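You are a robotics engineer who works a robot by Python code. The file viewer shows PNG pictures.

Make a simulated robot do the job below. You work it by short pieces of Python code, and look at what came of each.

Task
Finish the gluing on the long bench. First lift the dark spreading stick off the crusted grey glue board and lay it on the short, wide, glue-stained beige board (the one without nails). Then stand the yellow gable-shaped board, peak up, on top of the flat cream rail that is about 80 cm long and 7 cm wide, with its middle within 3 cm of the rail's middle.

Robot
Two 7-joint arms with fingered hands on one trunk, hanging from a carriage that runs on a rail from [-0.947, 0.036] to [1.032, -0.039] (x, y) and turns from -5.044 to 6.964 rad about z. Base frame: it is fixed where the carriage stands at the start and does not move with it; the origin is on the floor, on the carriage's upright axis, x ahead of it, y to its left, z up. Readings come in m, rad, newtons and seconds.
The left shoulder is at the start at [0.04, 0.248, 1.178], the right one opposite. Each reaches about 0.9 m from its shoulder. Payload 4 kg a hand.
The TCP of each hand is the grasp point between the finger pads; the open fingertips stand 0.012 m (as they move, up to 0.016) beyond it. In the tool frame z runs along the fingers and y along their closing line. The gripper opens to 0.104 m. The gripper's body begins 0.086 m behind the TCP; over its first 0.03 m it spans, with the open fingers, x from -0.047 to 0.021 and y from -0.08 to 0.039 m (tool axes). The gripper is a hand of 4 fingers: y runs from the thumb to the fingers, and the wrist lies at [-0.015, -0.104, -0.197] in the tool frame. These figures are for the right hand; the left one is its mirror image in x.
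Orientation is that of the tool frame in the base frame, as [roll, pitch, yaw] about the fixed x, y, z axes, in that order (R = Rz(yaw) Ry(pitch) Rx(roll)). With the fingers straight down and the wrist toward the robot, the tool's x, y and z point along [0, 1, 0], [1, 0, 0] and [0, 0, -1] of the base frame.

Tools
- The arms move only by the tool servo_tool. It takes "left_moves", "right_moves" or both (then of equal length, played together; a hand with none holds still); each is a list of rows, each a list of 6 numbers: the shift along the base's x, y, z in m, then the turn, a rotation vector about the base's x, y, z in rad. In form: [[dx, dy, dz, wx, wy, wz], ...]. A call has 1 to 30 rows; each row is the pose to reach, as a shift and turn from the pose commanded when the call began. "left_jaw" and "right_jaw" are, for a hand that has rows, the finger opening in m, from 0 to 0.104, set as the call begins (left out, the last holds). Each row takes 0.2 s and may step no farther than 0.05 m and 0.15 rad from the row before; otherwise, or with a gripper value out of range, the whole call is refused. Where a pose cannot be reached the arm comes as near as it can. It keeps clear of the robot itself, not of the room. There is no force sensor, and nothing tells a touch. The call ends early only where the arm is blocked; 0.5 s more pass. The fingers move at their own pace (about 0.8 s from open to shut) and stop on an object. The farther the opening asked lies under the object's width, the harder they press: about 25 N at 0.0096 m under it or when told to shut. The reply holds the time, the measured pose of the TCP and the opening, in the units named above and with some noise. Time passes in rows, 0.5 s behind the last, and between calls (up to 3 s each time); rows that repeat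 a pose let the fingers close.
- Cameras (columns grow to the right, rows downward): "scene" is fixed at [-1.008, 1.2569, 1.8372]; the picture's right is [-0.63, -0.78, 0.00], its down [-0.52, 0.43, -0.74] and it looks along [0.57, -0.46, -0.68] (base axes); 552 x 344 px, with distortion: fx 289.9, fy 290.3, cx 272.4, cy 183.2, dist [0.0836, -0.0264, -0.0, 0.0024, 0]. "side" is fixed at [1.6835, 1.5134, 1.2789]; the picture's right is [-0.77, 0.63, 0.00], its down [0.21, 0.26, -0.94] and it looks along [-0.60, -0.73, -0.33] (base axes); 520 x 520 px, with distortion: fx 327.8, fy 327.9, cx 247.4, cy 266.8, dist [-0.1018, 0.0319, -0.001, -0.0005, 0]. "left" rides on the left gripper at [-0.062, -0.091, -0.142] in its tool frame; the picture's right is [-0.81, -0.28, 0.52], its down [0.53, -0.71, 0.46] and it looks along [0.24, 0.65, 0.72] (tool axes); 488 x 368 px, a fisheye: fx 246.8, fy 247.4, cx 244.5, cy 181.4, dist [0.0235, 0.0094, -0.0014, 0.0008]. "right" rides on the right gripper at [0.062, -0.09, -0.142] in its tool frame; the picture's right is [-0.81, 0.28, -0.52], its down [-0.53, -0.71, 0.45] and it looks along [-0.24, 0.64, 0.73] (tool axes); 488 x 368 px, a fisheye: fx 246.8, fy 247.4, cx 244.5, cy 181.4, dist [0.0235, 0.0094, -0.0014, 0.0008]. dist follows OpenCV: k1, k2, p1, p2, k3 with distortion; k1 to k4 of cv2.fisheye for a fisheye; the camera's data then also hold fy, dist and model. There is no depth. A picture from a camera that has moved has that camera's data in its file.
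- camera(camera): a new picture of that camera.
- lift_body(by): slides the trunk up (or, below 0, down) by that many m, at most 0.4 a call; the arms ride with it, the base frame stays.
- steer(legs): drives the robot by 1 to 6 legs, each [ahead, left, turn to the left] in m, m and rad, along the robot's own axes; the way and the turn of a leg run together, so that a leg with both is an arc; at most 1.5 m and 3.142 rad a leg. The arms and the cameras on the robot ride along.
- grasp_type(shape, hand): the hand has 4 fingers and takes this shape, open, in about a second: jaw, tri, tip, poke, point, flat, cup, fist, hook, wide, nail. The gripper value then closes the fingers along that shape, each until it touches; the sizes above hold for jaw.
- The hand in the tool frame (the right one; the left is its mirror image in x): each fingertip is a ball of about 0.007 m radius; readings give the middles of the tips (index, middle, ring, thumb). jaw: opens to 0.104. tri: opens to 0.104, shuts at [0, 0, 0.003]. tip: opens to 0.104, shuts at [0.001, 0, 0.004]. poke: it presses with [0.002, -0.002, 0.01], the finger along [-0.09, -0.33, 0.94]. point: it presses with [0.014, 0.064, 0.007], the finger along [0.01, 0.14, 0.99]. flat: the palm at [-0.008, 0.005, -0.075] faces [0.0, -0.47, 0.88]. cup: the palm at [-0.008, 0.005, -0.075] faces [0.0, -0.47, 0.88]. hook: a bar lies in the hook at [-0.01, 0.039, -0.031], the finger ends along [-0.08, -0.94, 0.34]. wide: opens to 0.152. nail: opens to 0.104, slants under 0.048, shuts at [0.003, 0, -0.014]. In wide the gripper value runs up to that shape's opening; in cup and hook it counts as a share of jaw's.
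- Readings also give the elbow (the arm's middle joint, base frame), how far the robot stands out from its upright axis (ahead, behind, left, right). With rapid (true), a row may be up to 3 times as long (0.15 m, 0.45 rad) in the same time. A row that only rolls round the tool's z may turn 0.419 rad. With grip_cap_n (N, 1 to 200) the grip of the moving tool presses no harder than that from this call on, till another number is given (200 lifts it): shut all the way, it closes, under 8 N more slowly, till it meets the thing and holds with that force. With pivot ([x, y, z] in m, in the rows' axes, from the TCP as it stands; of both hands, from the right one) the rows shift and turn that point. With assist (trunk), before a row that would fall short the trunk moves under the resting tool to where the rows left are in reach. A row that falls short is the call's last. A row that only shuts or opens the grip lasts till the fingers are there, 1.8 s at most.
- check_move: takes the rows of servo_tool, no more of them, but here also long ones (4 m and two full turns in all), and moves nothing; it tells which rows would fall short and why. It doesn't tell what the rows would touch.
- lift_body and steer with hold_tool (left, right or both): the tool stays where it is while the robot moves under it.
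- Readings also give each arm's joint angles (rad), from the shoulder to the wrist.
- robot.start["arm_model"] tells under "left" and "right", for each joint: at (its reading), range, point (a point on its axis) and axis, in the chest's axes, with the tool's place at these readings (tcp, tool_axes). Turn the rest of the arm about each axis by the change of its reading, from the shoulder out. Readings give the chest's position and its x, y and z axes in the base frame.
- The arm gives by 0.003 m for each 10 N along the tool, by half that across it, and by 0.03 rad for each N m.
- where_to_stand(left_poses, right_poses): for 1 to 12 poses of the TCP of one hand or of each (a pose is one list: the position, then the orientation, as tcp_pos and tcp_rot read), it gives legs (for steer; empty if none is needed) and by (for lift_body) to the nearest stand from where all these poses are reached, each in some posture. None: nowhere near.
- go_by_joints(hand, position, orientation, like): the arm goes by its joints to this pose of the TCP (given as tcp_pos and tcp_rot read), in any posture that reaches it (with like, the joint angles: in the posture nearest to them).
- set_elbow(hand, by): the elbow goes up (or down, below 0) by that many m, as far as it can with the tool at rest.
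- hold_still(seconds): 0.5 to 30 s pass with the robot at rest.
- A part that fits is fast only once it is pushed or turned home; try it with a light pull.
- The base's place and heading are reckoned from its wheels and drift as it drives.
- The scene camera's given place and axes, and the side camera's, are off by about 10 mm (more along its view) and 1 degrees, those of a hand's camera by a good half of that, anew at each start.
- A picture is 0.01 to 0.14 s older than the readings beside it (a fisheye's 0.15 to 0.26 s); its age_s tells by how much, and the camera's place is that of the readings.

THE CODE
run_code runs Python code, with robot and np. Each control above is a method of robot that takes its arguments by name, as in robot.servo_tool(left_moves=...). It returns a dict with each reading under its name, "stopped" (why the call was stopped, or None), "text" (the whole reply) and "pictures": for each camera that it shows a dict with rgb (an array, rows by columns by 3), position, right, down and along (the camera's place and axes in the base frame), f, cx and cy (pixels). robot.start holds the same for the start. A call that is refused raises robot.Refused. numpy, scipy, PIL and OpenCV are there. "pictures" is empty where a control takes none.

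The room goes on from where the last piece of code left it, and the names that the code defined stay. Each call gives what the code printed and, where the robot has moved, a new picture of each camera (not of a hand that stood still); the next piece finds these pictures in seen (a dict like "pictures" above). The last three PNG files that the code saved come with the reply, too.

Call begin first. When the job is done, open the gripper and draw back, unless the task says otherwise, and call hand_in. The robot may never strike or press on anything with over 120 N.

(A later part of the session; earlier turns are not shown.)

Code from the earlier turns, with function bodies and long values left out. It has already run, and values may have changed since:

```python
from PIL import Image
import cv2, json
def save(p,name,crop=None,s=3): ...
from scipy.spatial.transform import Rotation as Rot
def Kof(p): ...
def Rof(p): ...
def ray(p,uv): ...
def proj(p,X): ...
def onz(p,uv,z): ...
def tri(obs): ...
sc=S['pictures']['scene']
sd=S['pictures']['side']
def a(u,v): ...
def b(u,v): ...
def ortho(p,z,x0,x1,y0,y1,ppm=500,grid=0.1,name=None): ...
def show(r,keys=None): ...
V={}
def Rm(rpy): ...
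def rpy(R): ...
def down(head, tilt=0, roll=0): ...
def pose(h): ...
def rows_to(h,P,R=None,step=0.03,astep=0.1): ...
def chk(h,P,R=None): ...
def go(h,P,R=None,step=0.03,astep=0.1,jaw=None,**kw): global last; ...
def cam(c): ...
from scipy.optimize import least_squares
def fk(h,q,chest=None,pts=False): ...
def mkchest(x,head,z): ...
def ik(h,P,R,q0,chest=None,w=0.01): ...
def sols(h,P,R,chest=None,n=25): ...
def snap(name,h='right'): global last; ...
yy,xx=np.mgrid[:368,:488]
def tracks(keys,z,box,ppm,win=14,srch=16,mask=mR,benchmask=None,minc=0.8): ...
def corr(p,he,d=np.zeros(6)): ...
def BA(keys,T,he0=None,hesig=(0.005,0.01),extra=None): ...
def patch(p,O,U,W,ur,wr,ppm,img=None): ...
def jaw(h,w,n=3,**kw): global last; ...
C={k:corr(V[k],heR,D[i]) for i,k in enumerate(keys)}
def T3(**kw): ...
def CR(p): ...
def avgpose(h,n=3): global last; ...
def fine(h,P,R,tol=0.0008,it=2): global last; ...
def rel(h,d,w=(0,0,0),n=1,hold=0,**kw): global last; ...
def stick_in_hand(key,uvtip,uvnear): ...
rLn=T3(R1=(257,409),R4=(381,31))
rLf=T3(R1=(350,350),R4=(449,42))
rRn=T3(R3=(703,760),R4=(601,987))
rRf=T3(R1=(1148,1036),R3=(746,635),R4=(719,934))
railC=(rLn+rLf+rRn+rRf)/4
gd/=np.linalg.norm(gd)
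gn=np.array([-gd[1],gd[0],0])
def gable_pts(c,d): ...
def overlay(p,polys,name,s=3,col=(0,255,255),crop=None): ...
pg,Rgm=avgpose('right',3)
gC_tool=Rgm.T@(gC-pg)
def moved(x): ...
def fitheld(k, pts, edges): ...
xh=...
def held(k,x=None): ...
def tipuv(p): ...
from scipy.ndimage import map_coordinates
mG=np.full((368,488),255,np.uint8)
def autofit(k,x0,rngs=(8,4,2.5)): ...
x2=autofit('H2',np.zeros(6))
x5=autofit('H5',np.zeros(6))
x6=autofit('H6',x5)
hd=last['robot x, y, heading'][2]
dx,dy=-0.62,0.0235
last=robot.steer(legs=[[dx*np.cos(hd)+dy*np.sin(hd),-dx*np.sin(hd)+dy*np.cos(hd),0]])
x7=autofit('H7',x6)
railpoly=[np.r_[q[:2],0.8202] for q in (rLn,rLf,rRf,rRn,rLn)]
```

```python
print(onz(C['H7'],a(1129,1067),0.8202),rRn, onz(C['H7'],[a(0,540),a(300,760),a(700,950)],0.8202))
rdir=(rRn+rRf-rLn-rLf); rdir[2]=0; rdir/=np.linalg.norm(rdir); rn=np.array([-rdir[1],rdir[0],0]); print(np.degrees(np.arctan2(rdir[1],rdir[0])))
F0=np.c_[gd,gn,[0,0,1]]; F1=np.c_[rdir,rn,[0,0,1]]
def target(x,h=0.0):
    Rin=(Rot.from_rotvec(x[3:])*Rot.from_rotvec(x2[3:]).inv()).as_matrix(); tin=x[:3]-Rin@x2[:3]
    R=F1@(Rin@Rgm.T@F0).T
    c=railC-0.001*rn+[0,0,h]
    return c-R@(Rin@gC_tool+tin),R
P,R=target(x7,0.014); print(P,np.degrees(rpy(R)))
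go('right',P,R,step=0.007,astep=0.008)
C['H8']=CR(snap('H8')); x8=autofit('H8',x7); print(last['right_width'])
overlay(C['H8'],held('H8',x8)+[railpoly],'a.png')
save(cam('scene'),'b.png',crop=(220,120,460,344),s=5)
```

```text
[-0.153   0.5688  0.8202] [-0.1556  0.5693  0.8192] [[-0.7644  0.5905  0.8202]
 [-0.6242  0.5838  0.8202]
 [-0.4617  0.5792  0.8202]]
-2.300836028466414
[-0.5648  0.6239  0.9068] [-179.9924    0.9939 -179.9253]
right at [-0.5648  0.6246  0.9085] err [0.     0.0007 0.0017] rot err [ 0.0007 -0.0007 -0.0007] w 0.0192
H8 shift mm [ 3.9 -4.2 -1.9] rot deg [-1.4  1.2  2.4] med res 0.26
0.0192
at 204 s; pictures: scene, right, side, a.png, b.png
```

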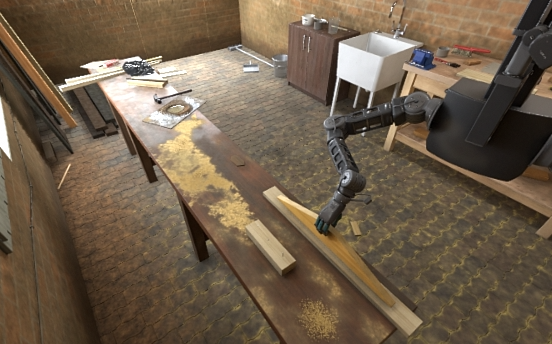

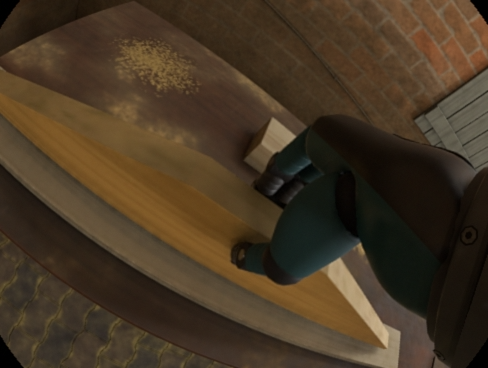

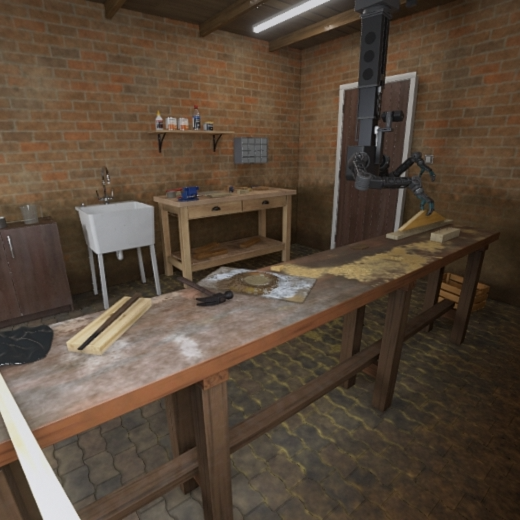

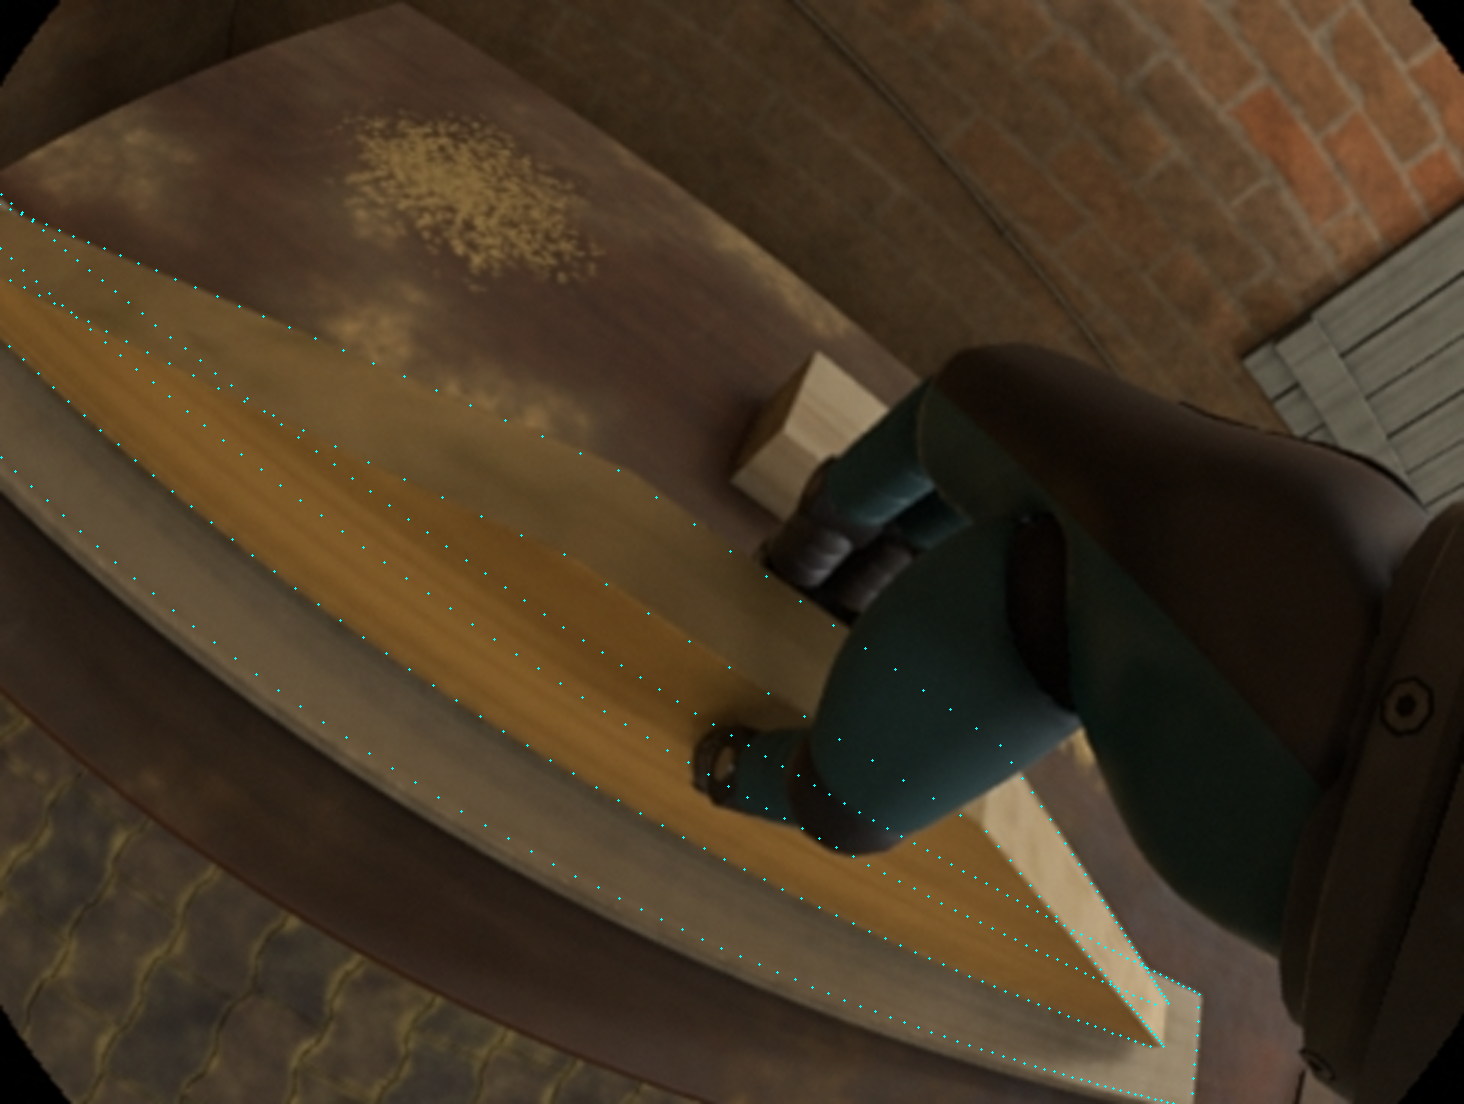

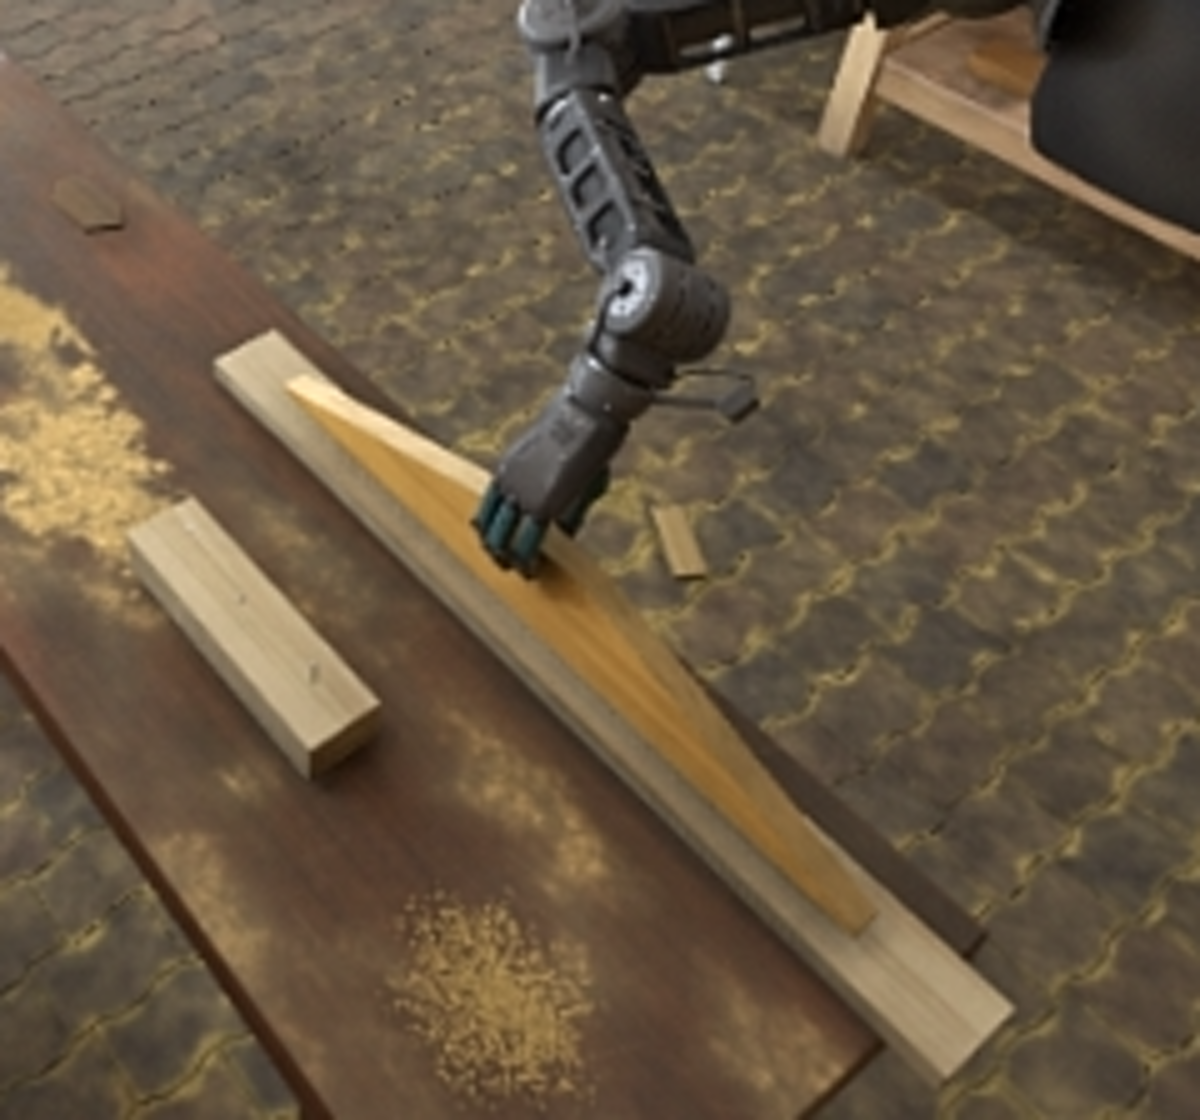

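```python
P,R=target(x8,-0.0015); P=P-0.0015*rn; R=Rot.from_euler('z',0.25,degrees=True).as_matrix()@R
p,r=avgpose('right',3); print(P-p)
d=P-p
rel('right',[d[0],d[1],-0.006],Rot.from_matrix(R@r.T).as_rotvec(),n=3)
rel('right',[0,0,d[2]+0.006],n=6)
print(avgpose('right',3)[0]-P)
C['H9']=CR(snap('H9')); x9=autofit('H9',x8); print(last['right_width'],last['right_fingertips'])
print(held('H9',x9)[0][[0,5]])
overlay(C['H9'],[railpoly],'a.png')
save(cam('scene'),'b.png',crop=(220,120,460,344),s=5)
```

```text
[ 0.0003 -0.0013 -0.017 ]
right [-0.5646, 0.6235, 0.9013] [-3.14, 0.017, -3.132] 0.0192 None
right [-0.5631, 0.6229, 0.8948] [3.137, 0.018, -3.133] 0.0192 None
[ 0.001  -0.0005  0.003 ]
H9 shift mm [ 3.  -1.  -2.8] rot deg [-1.1  1.4  2.4] med res 0.26
0.0191 [[0.0071, 0.0171, 0.004], [-0.0122, 0.0182, 0.0038], [-0.0281, 0.017, 0.0004], [0.0009, -0.0167, 0.0026]]
[[-0.885   0.6201  0.8261]
 [-0.2453  0.6007  0.8227]]
at 210 s; pictures: scene, right, side, a.png, b.png
```

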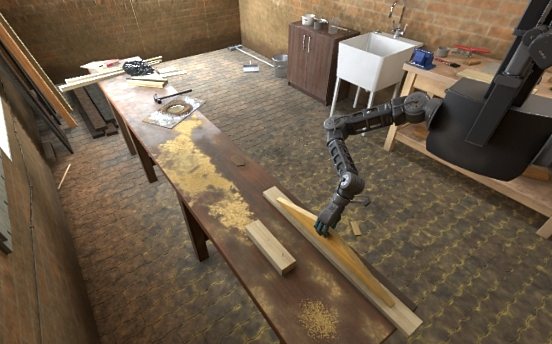

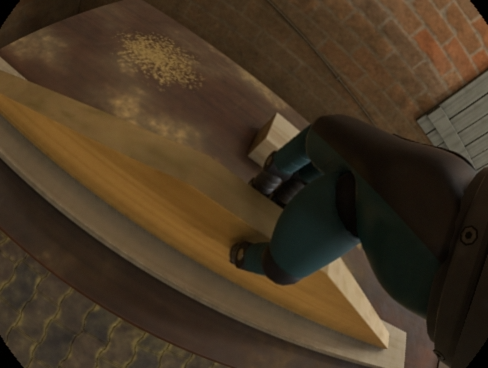

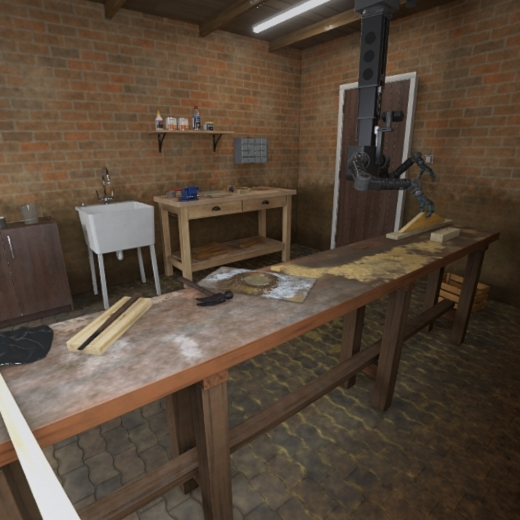

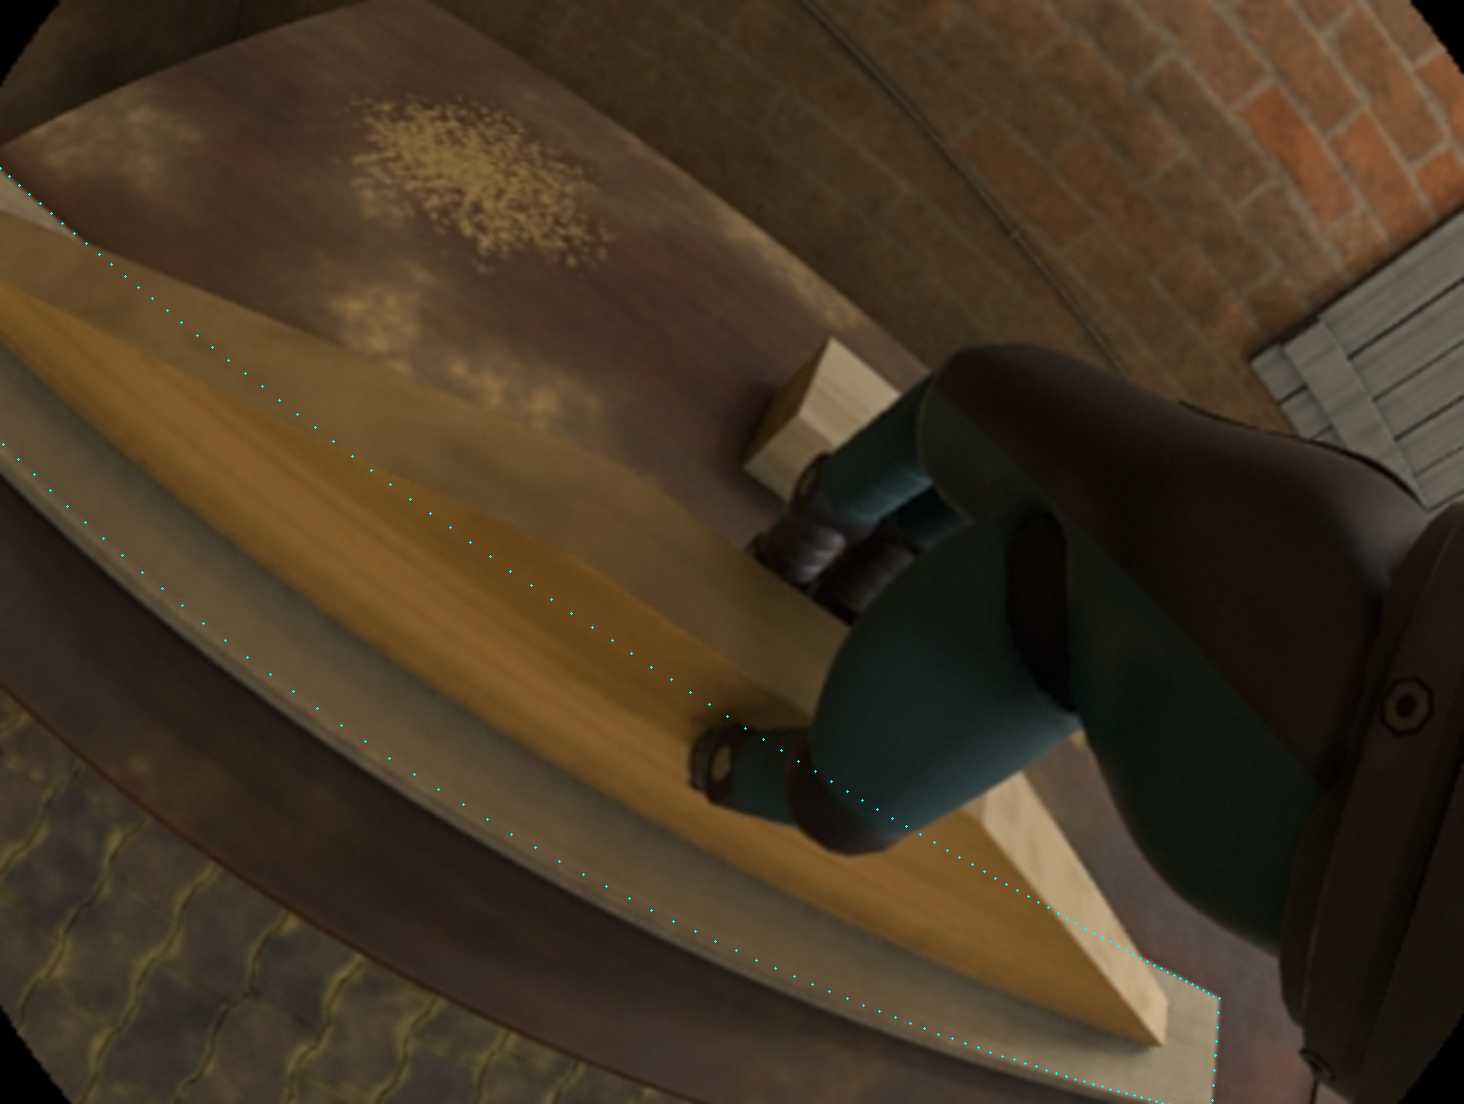

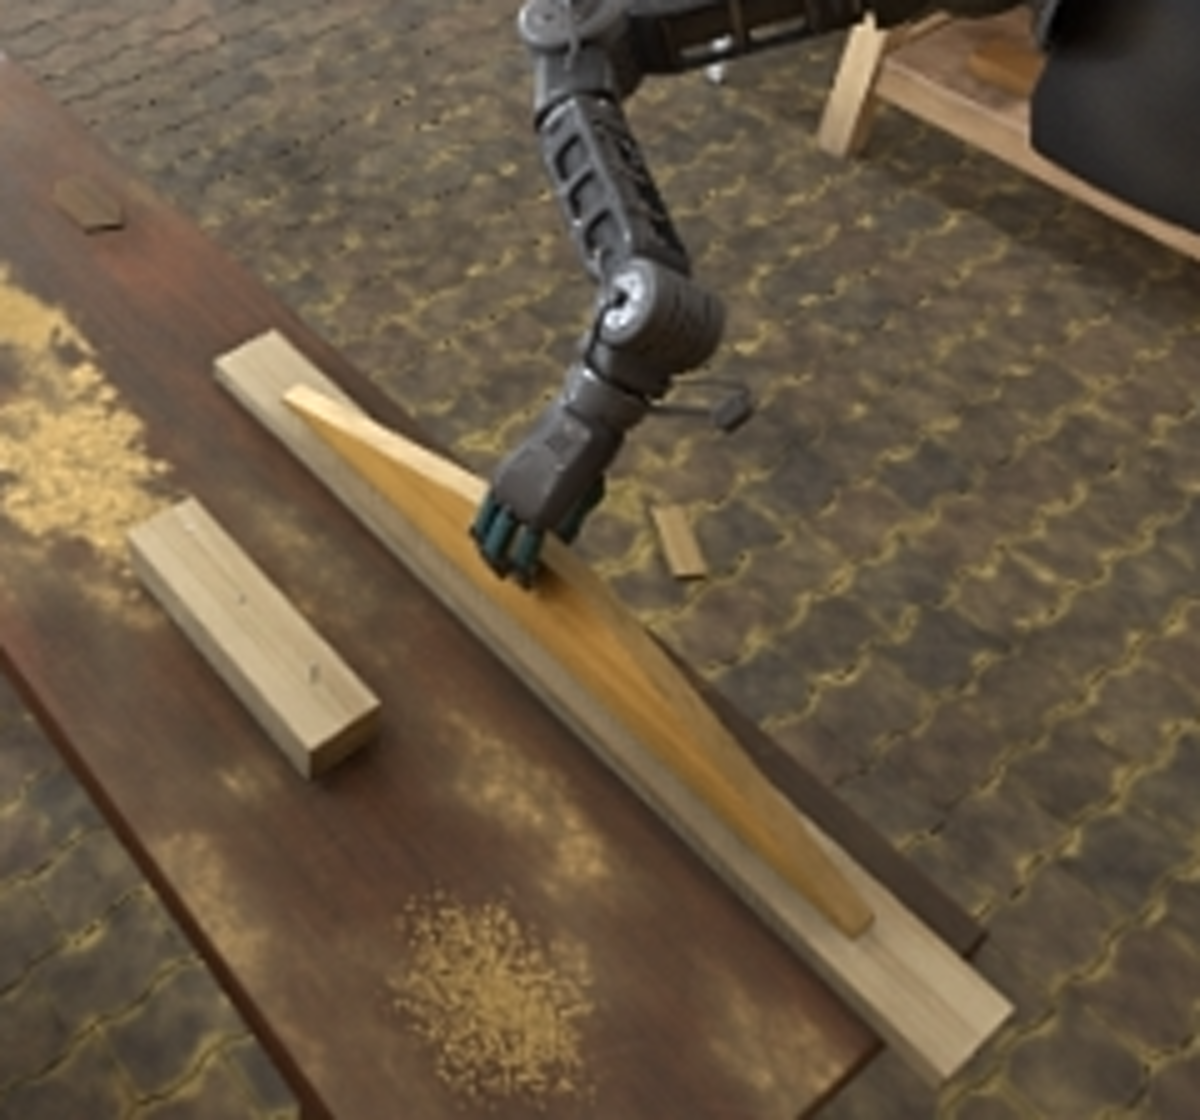

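```python
rel('right',[0,0,0.001],n=1)
jaw('right',0.021,n=3); jaw('right',0.027,n=3); jaw('right',0.04,n=3); jaw('right',0.07,n=3)
C['H10']=CR(snap('H10')); print(pose('right')[0])
overlay(C['H10'],[railpoly],'a.png',s=2)
```

```text
right [-0.5634, 0.6228, 0.8949] [3.137, 0.019, -3.133] 0.0191 None
0.021 -> 0.022 [[0.0057, 0.0198, 0.0038], [-0.011, 0.0196, 0.0047], [-0.0289, 0.0176, 0.0001], [0.0006, -0.0181, 0.0035]] None
0.027 -> 0.0254 [[0.0062, 0.0217, 0.0039], [-0.0113, 0.021, 0.0036], [-0.0282, 0.02, -0.0004], [0.0005, -0.0213, 0.0026]] None
0.04 -> 0.0385 [[0.0058, 0.027, 0.0037], [-0.0103, 0.027, 0.003], [-0.0268, 0.0276, -0.0001], [0.0001, -0.0276, 0.0029]] None
0.07 -> 0.0703 [[0.0059, 0.0424, 0.004], [-0.0111, 0.0423, 0.004], [-0.0275, 0.0431, 0.0002], [0.0002, -0.043, 0.0025]] None
[-0.5656  0.6235  0.8906]
at 216 s; pictures: scene, right, side, a.png
```

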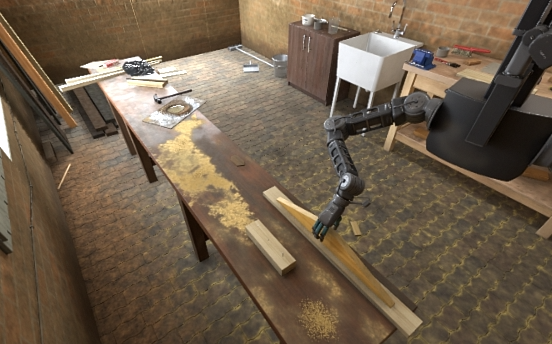

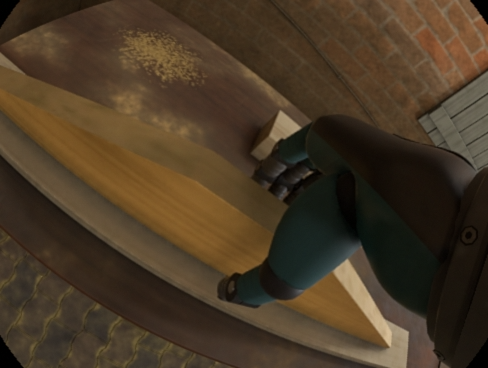

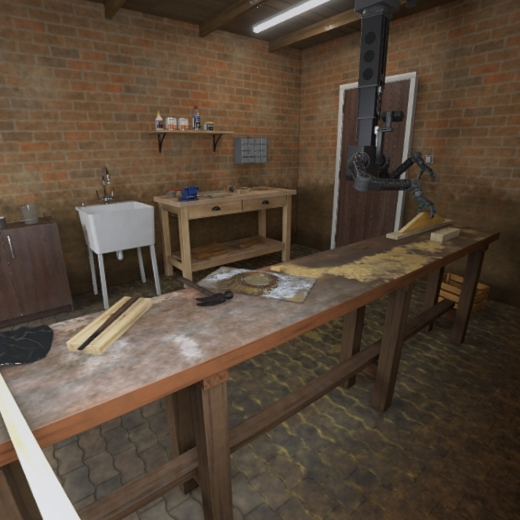

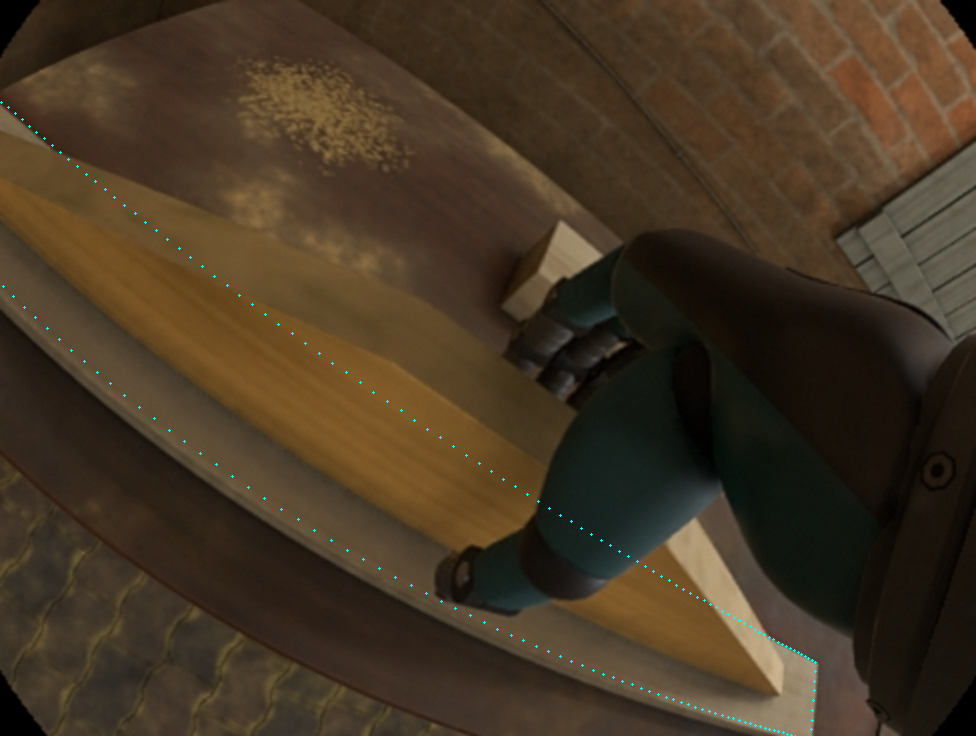

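```python
rel('right',[0,0,0.16],n=10)
jaw('right',0.104)
plan={'F0':([-0.72,0.52,1.08],down(100)),'F1':([-0.33,0.54,1.08],down(130))}
for k,(P,R) in plan.items():
    t=chk('right',P,R); print(k,t.split('\n')[0])
    if not t.startswith('every'): continue
    go('right',P,R,step=0.03); C[k]=CR(snap(k))
c=railC.copy(); c[2]=0.8202
overlay(C['F0'],[railpoly]+gable_pts(c,rdir),'a.png'); overlay(C['F1'],[railpoly]+gable_pts(c,rdir),'b.png')
ims=[ortho(C[k],0.824,-1.03,-0.10,0.54,0.70,1600,grid=0.05) for k in ['F0','F1']]+[ortho(cam('scene'),0.824,-1.03,-0.10,0.54,0.70,1600,grid=0.05)]
Image.fromarray(np.vstack(ims)).save('c.png')
```

```text
right [-0.5656, 0.6233, 1.0515] [-3.14, 0.02, -3.131] 0.0703 None
0.104 -> 0.0965 [[0.006, 0.0595, 0.0034], [-0.0113, 0.0578, 0.0035], [-0.0268, 0.0591, 0.0], [0.0, -0.0587, 0.0016]] None
F0 every row is in reach
right at [-0.7192  0.5183  1.0808] err [ 0.0008 -0.0017  0.0008] rot err [-0.0043 -0.0018  0.0001] w 0.0965
F1 every row is in reach
right at [-0.3305  0.5412  1.0801] err [-0.0005  0.0012  0.0001] rot err [0.0034 0.0094 0.0034] w 0.0965
at 233 s; pictures: scene, right, side, a.png, b.png, c.png
```

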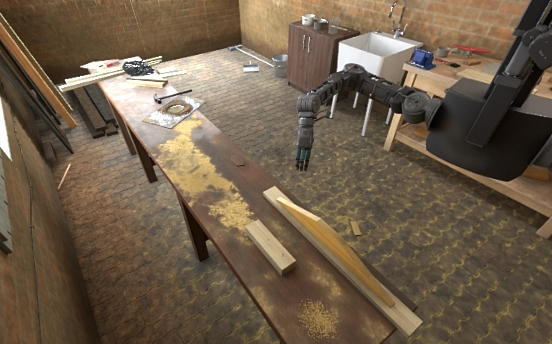

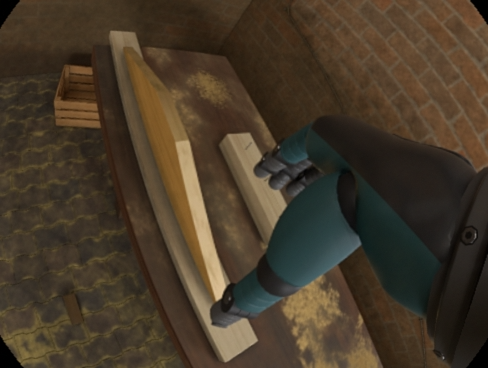

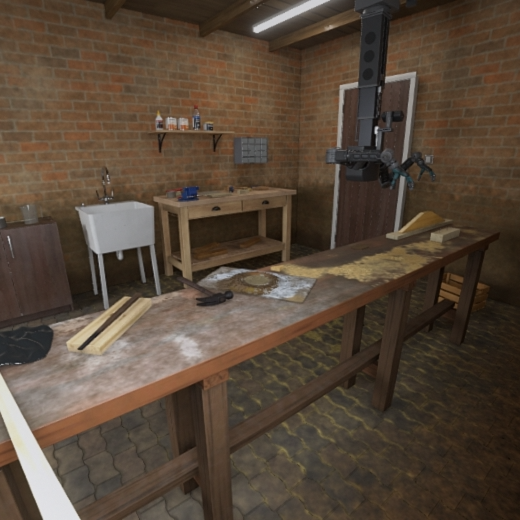

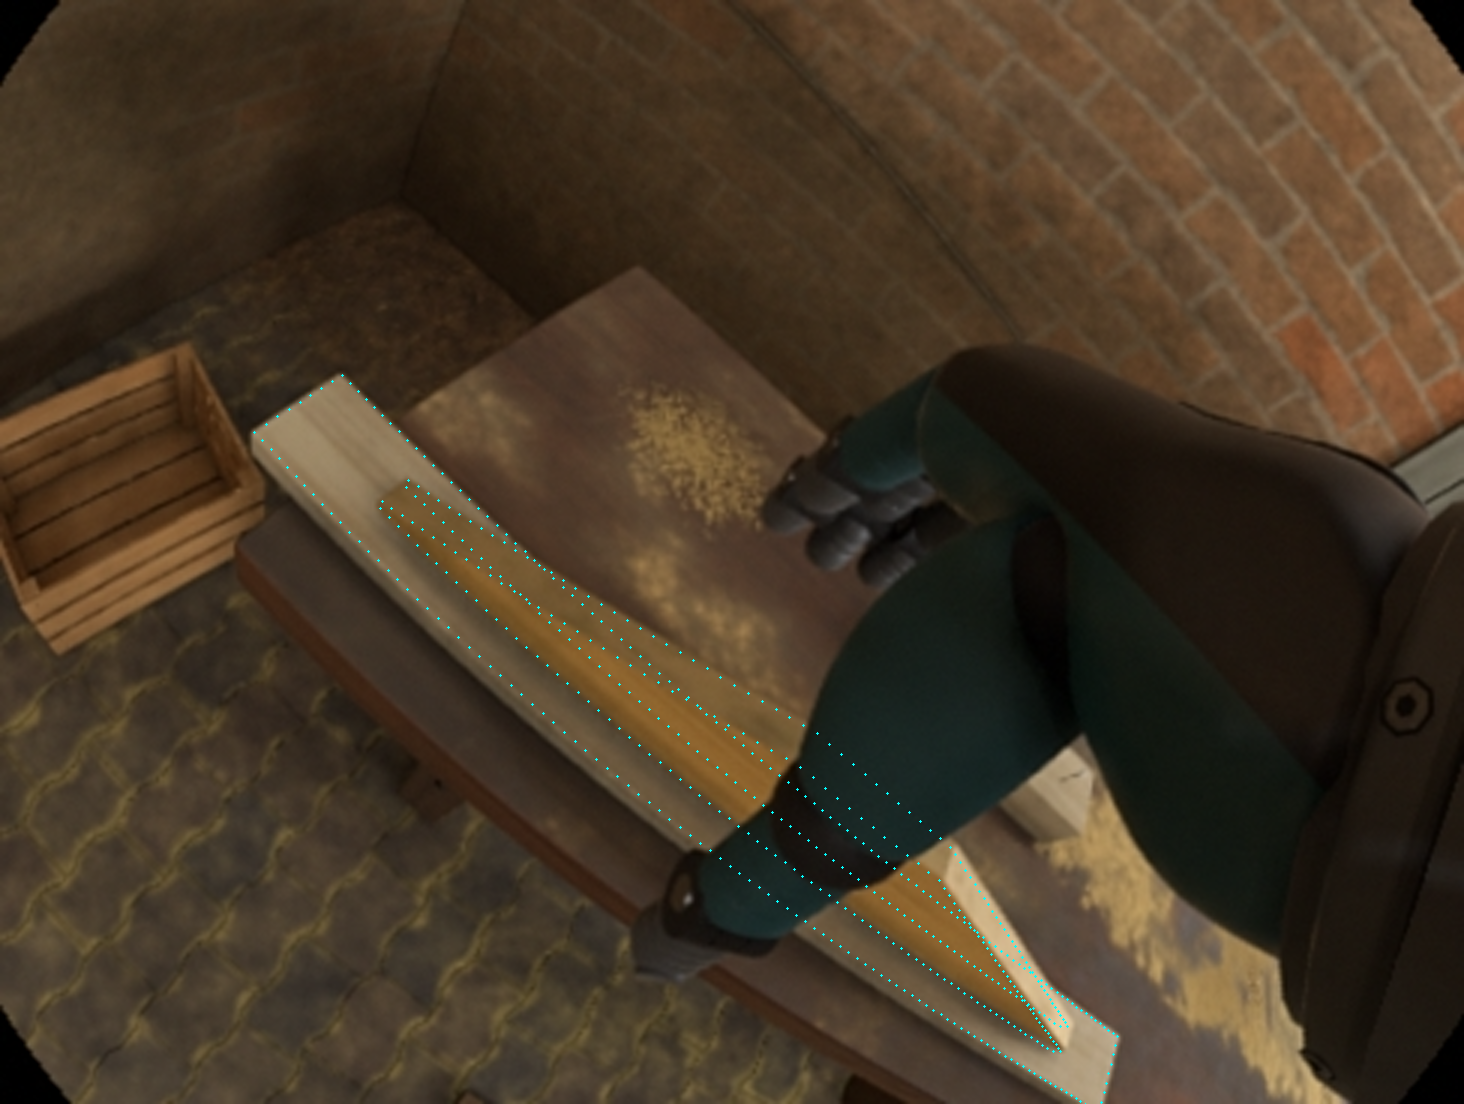

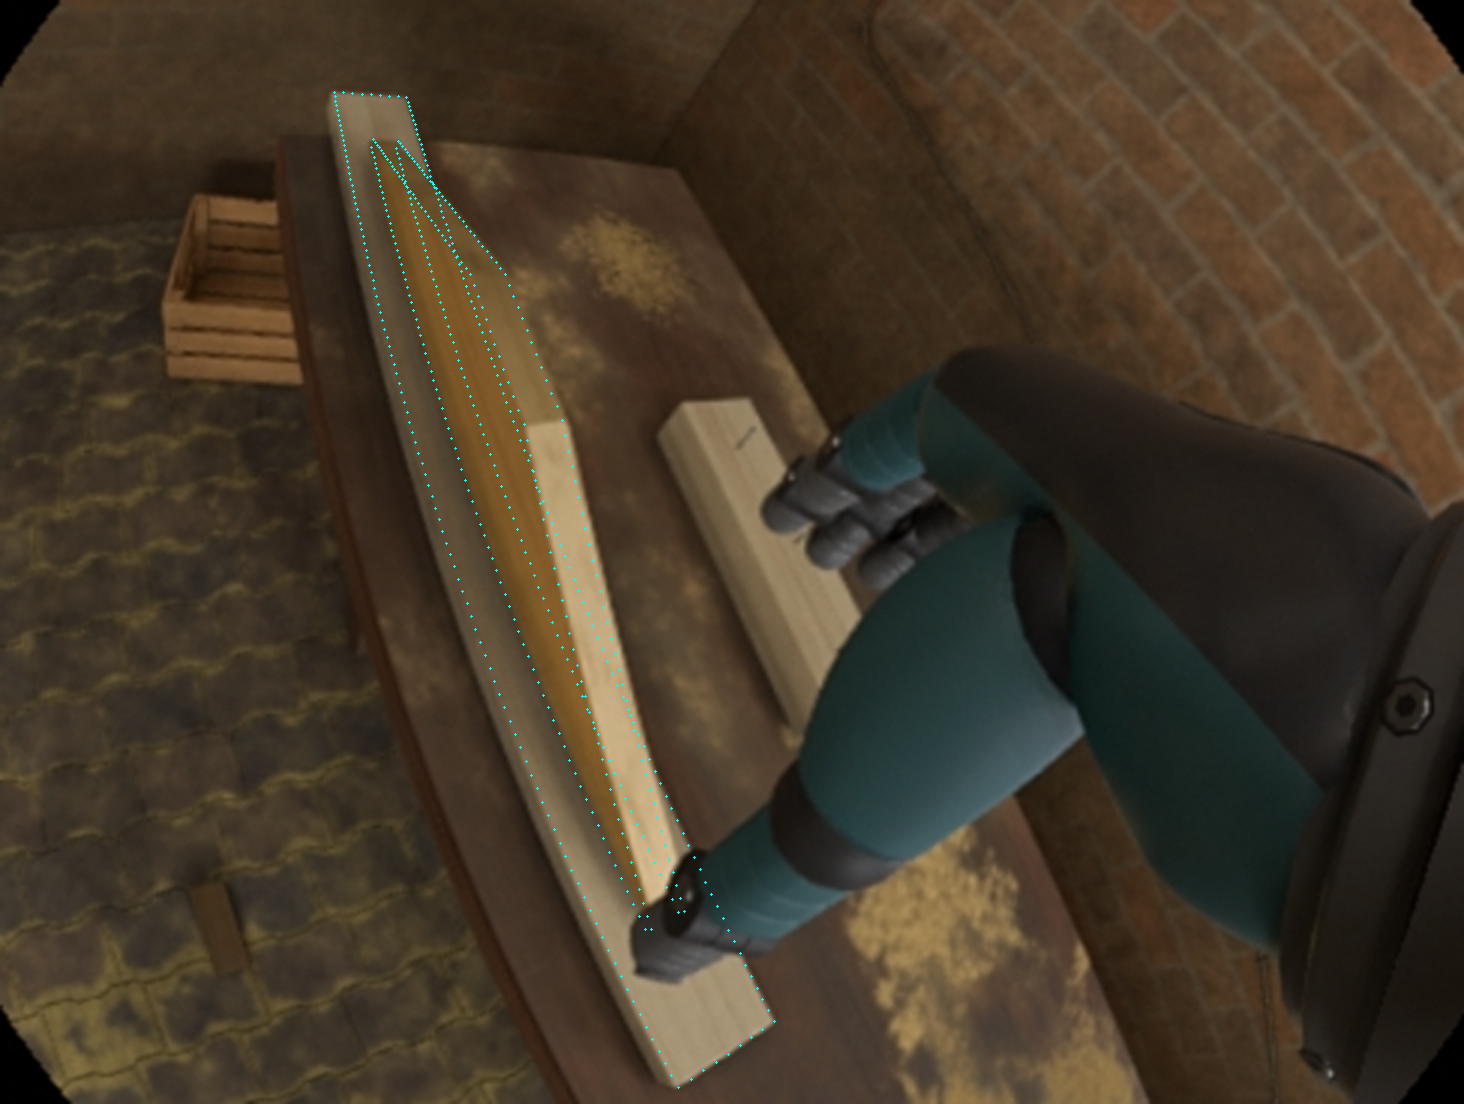

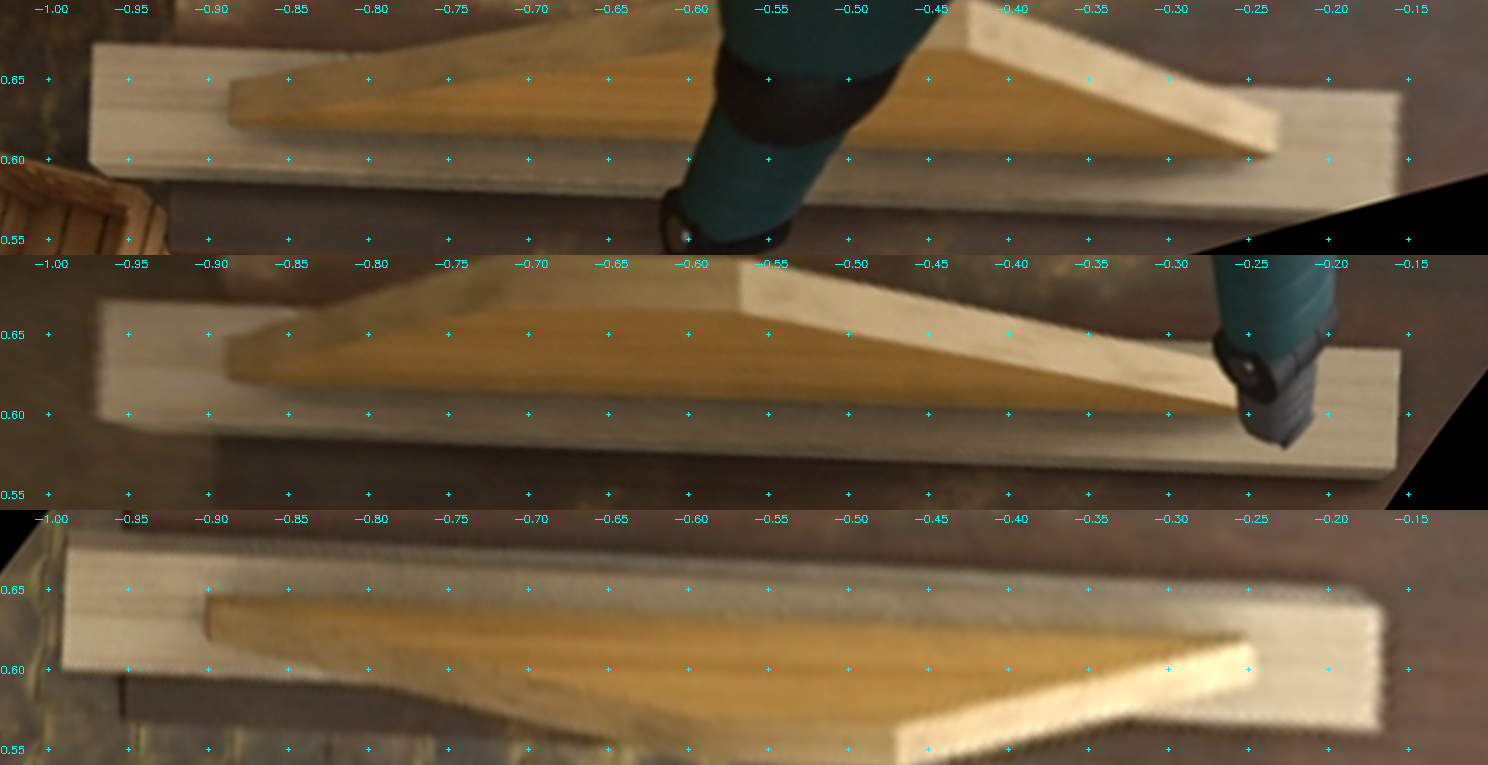

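```python
go('right',[-0.45,0.42,1.13],down(110),step=0.03)
last=robot.hold_still(seconds=4)
n1=cam('scene');n2=cam('side')
top=np.hstack([cv2.resize(p['rgb'][40:344,40:450],None,fx=1.85,fy=1.85,interpolation=cv2.INTER_CUBIC) for p in (sc,n1)])
Image.fromarray(top).save('a.png')
Image.fromarray(np.vstack([cv2.resize(p['rgb'][190:380],None,fx=3,fy=3,interpolation=cv2.INTER_CUBIC) for p in (sd,n2)])).save('b.png')
show(last)
```

```text
right at [-0.4463  0.4234  1.1246] err [ 0.0037  0.0034 -0.0054] rot err [ 0.002  -0.0035  0.0155] w 0.0965
stopped None
  t 240.3
  left_tcp_pos [-1.2451, 0.3108, 1.0769]
  left_tcp_rot [-3.141, 0.0, -3.016]
  left_width 0.1039
  left_elbow [-1.2331, -0.0576, 1.0393]
  right_tcp_pos [-0.4467, 0.4237, 1.1249]
  right_tcp_rot [3.139, 0.002, -2.781]
  right_width 0.0965
  right_elbow [-0.1906, 0.0466, 1.324]
  right_joint angles [0.979, 2.037, -0.735, 2.513, 1.696, -0.932, 0.436]
  robot x, y, heading [-0.7384, 0.0279, 1.698]
  chest position [-0.7379, 0.0266, 1.2339]
at 240 s; pictures: scene, right, side, a.png, b.png
```

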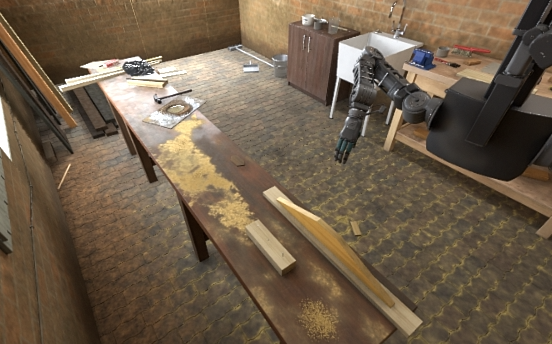

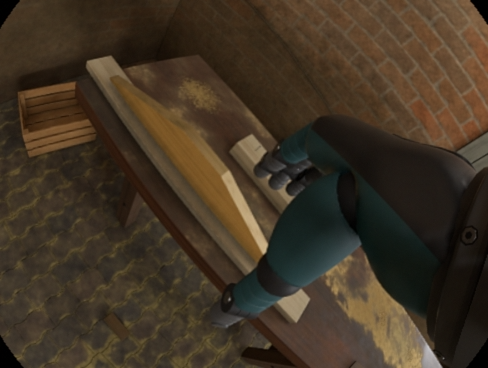

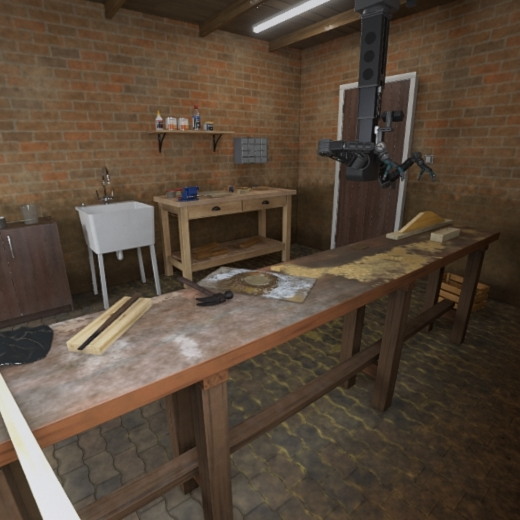

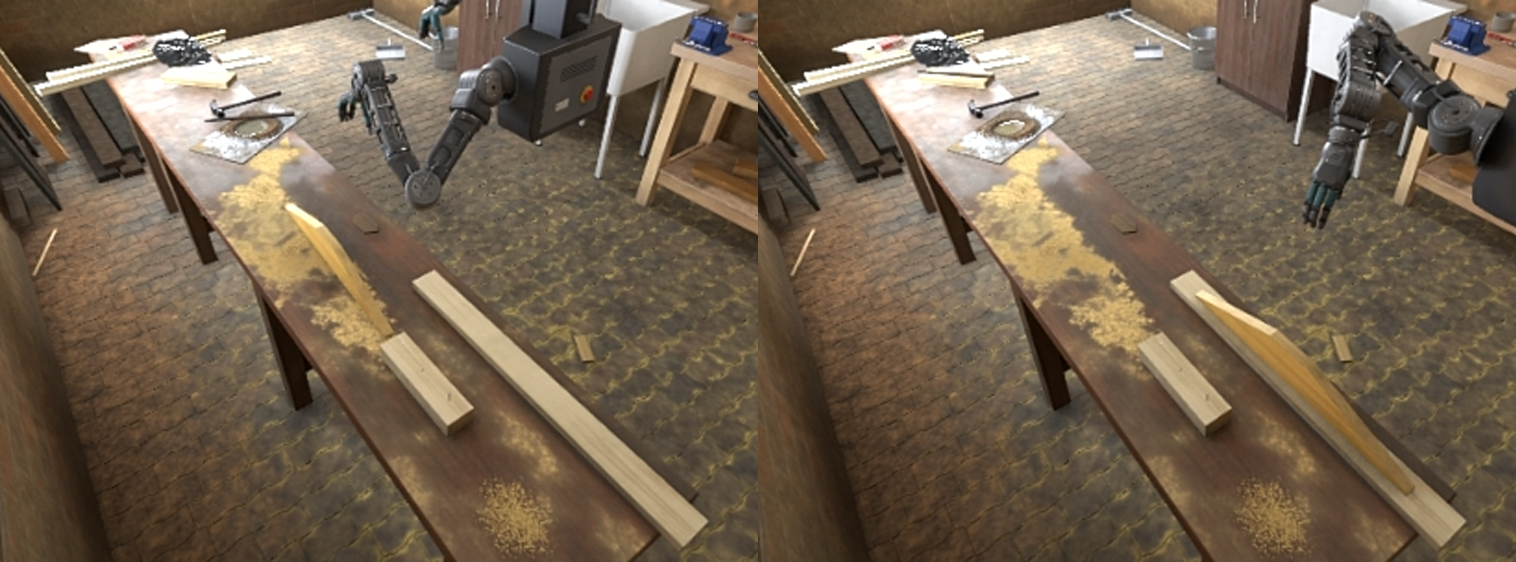

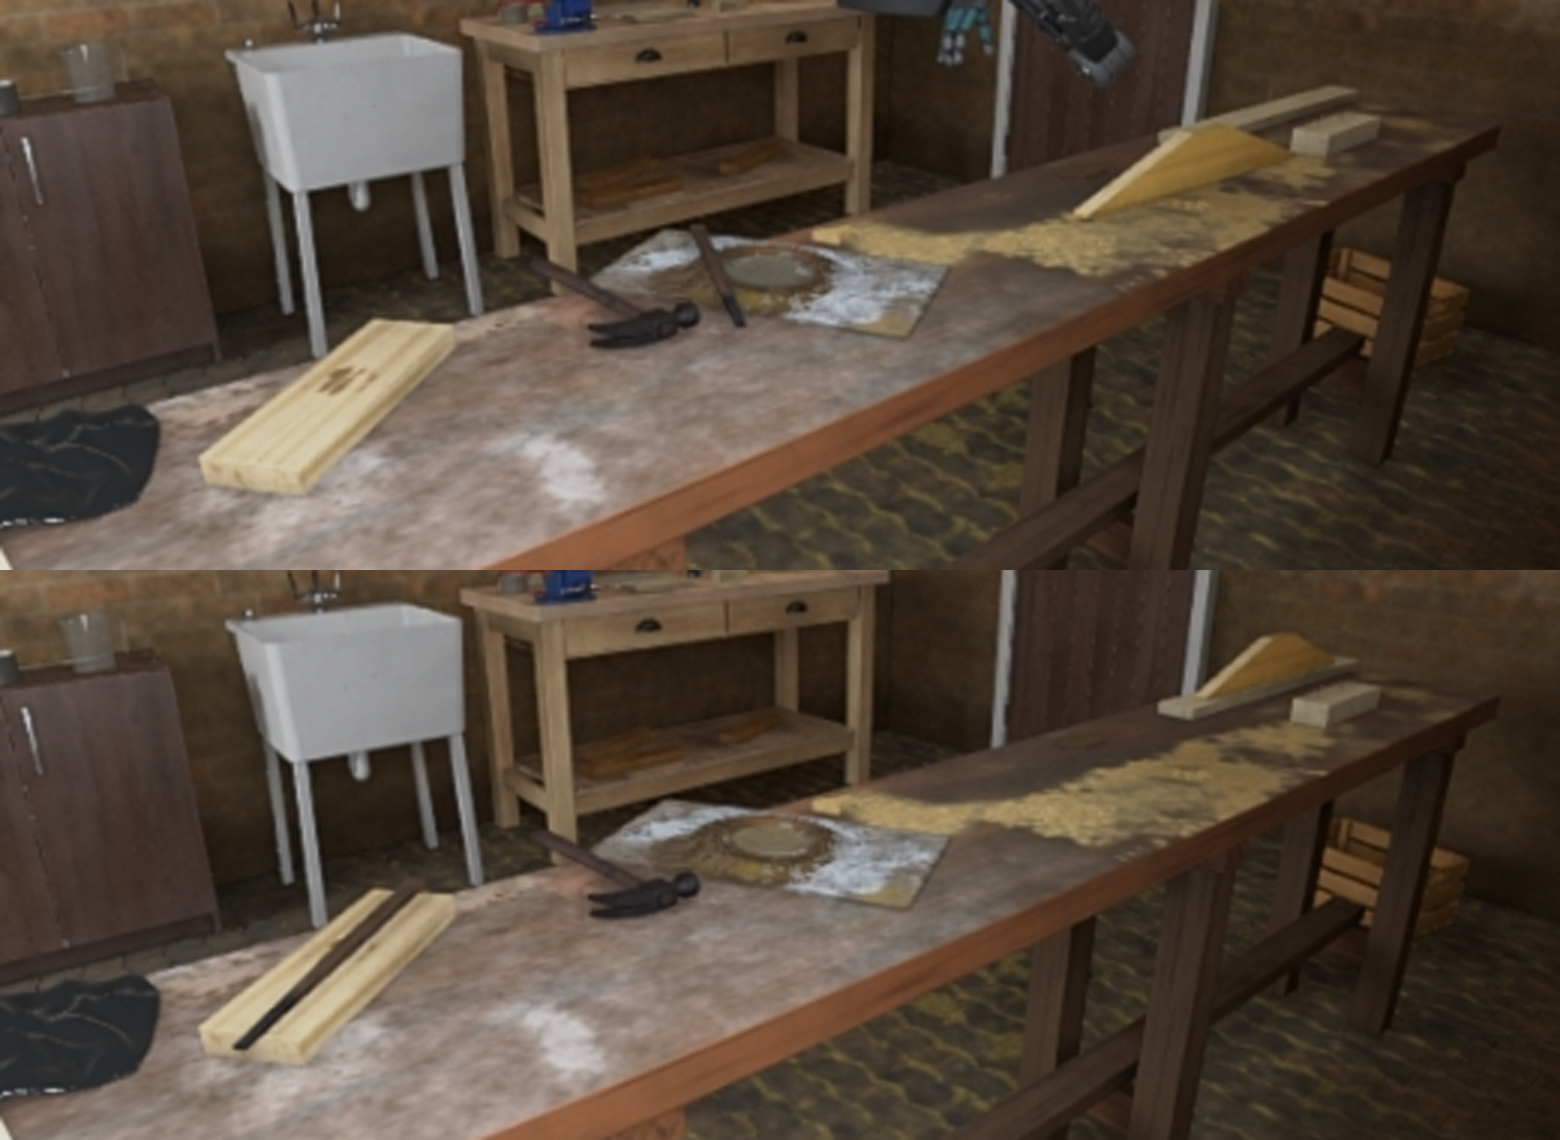

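Request:
hand_in()

```text
Handed in.
```

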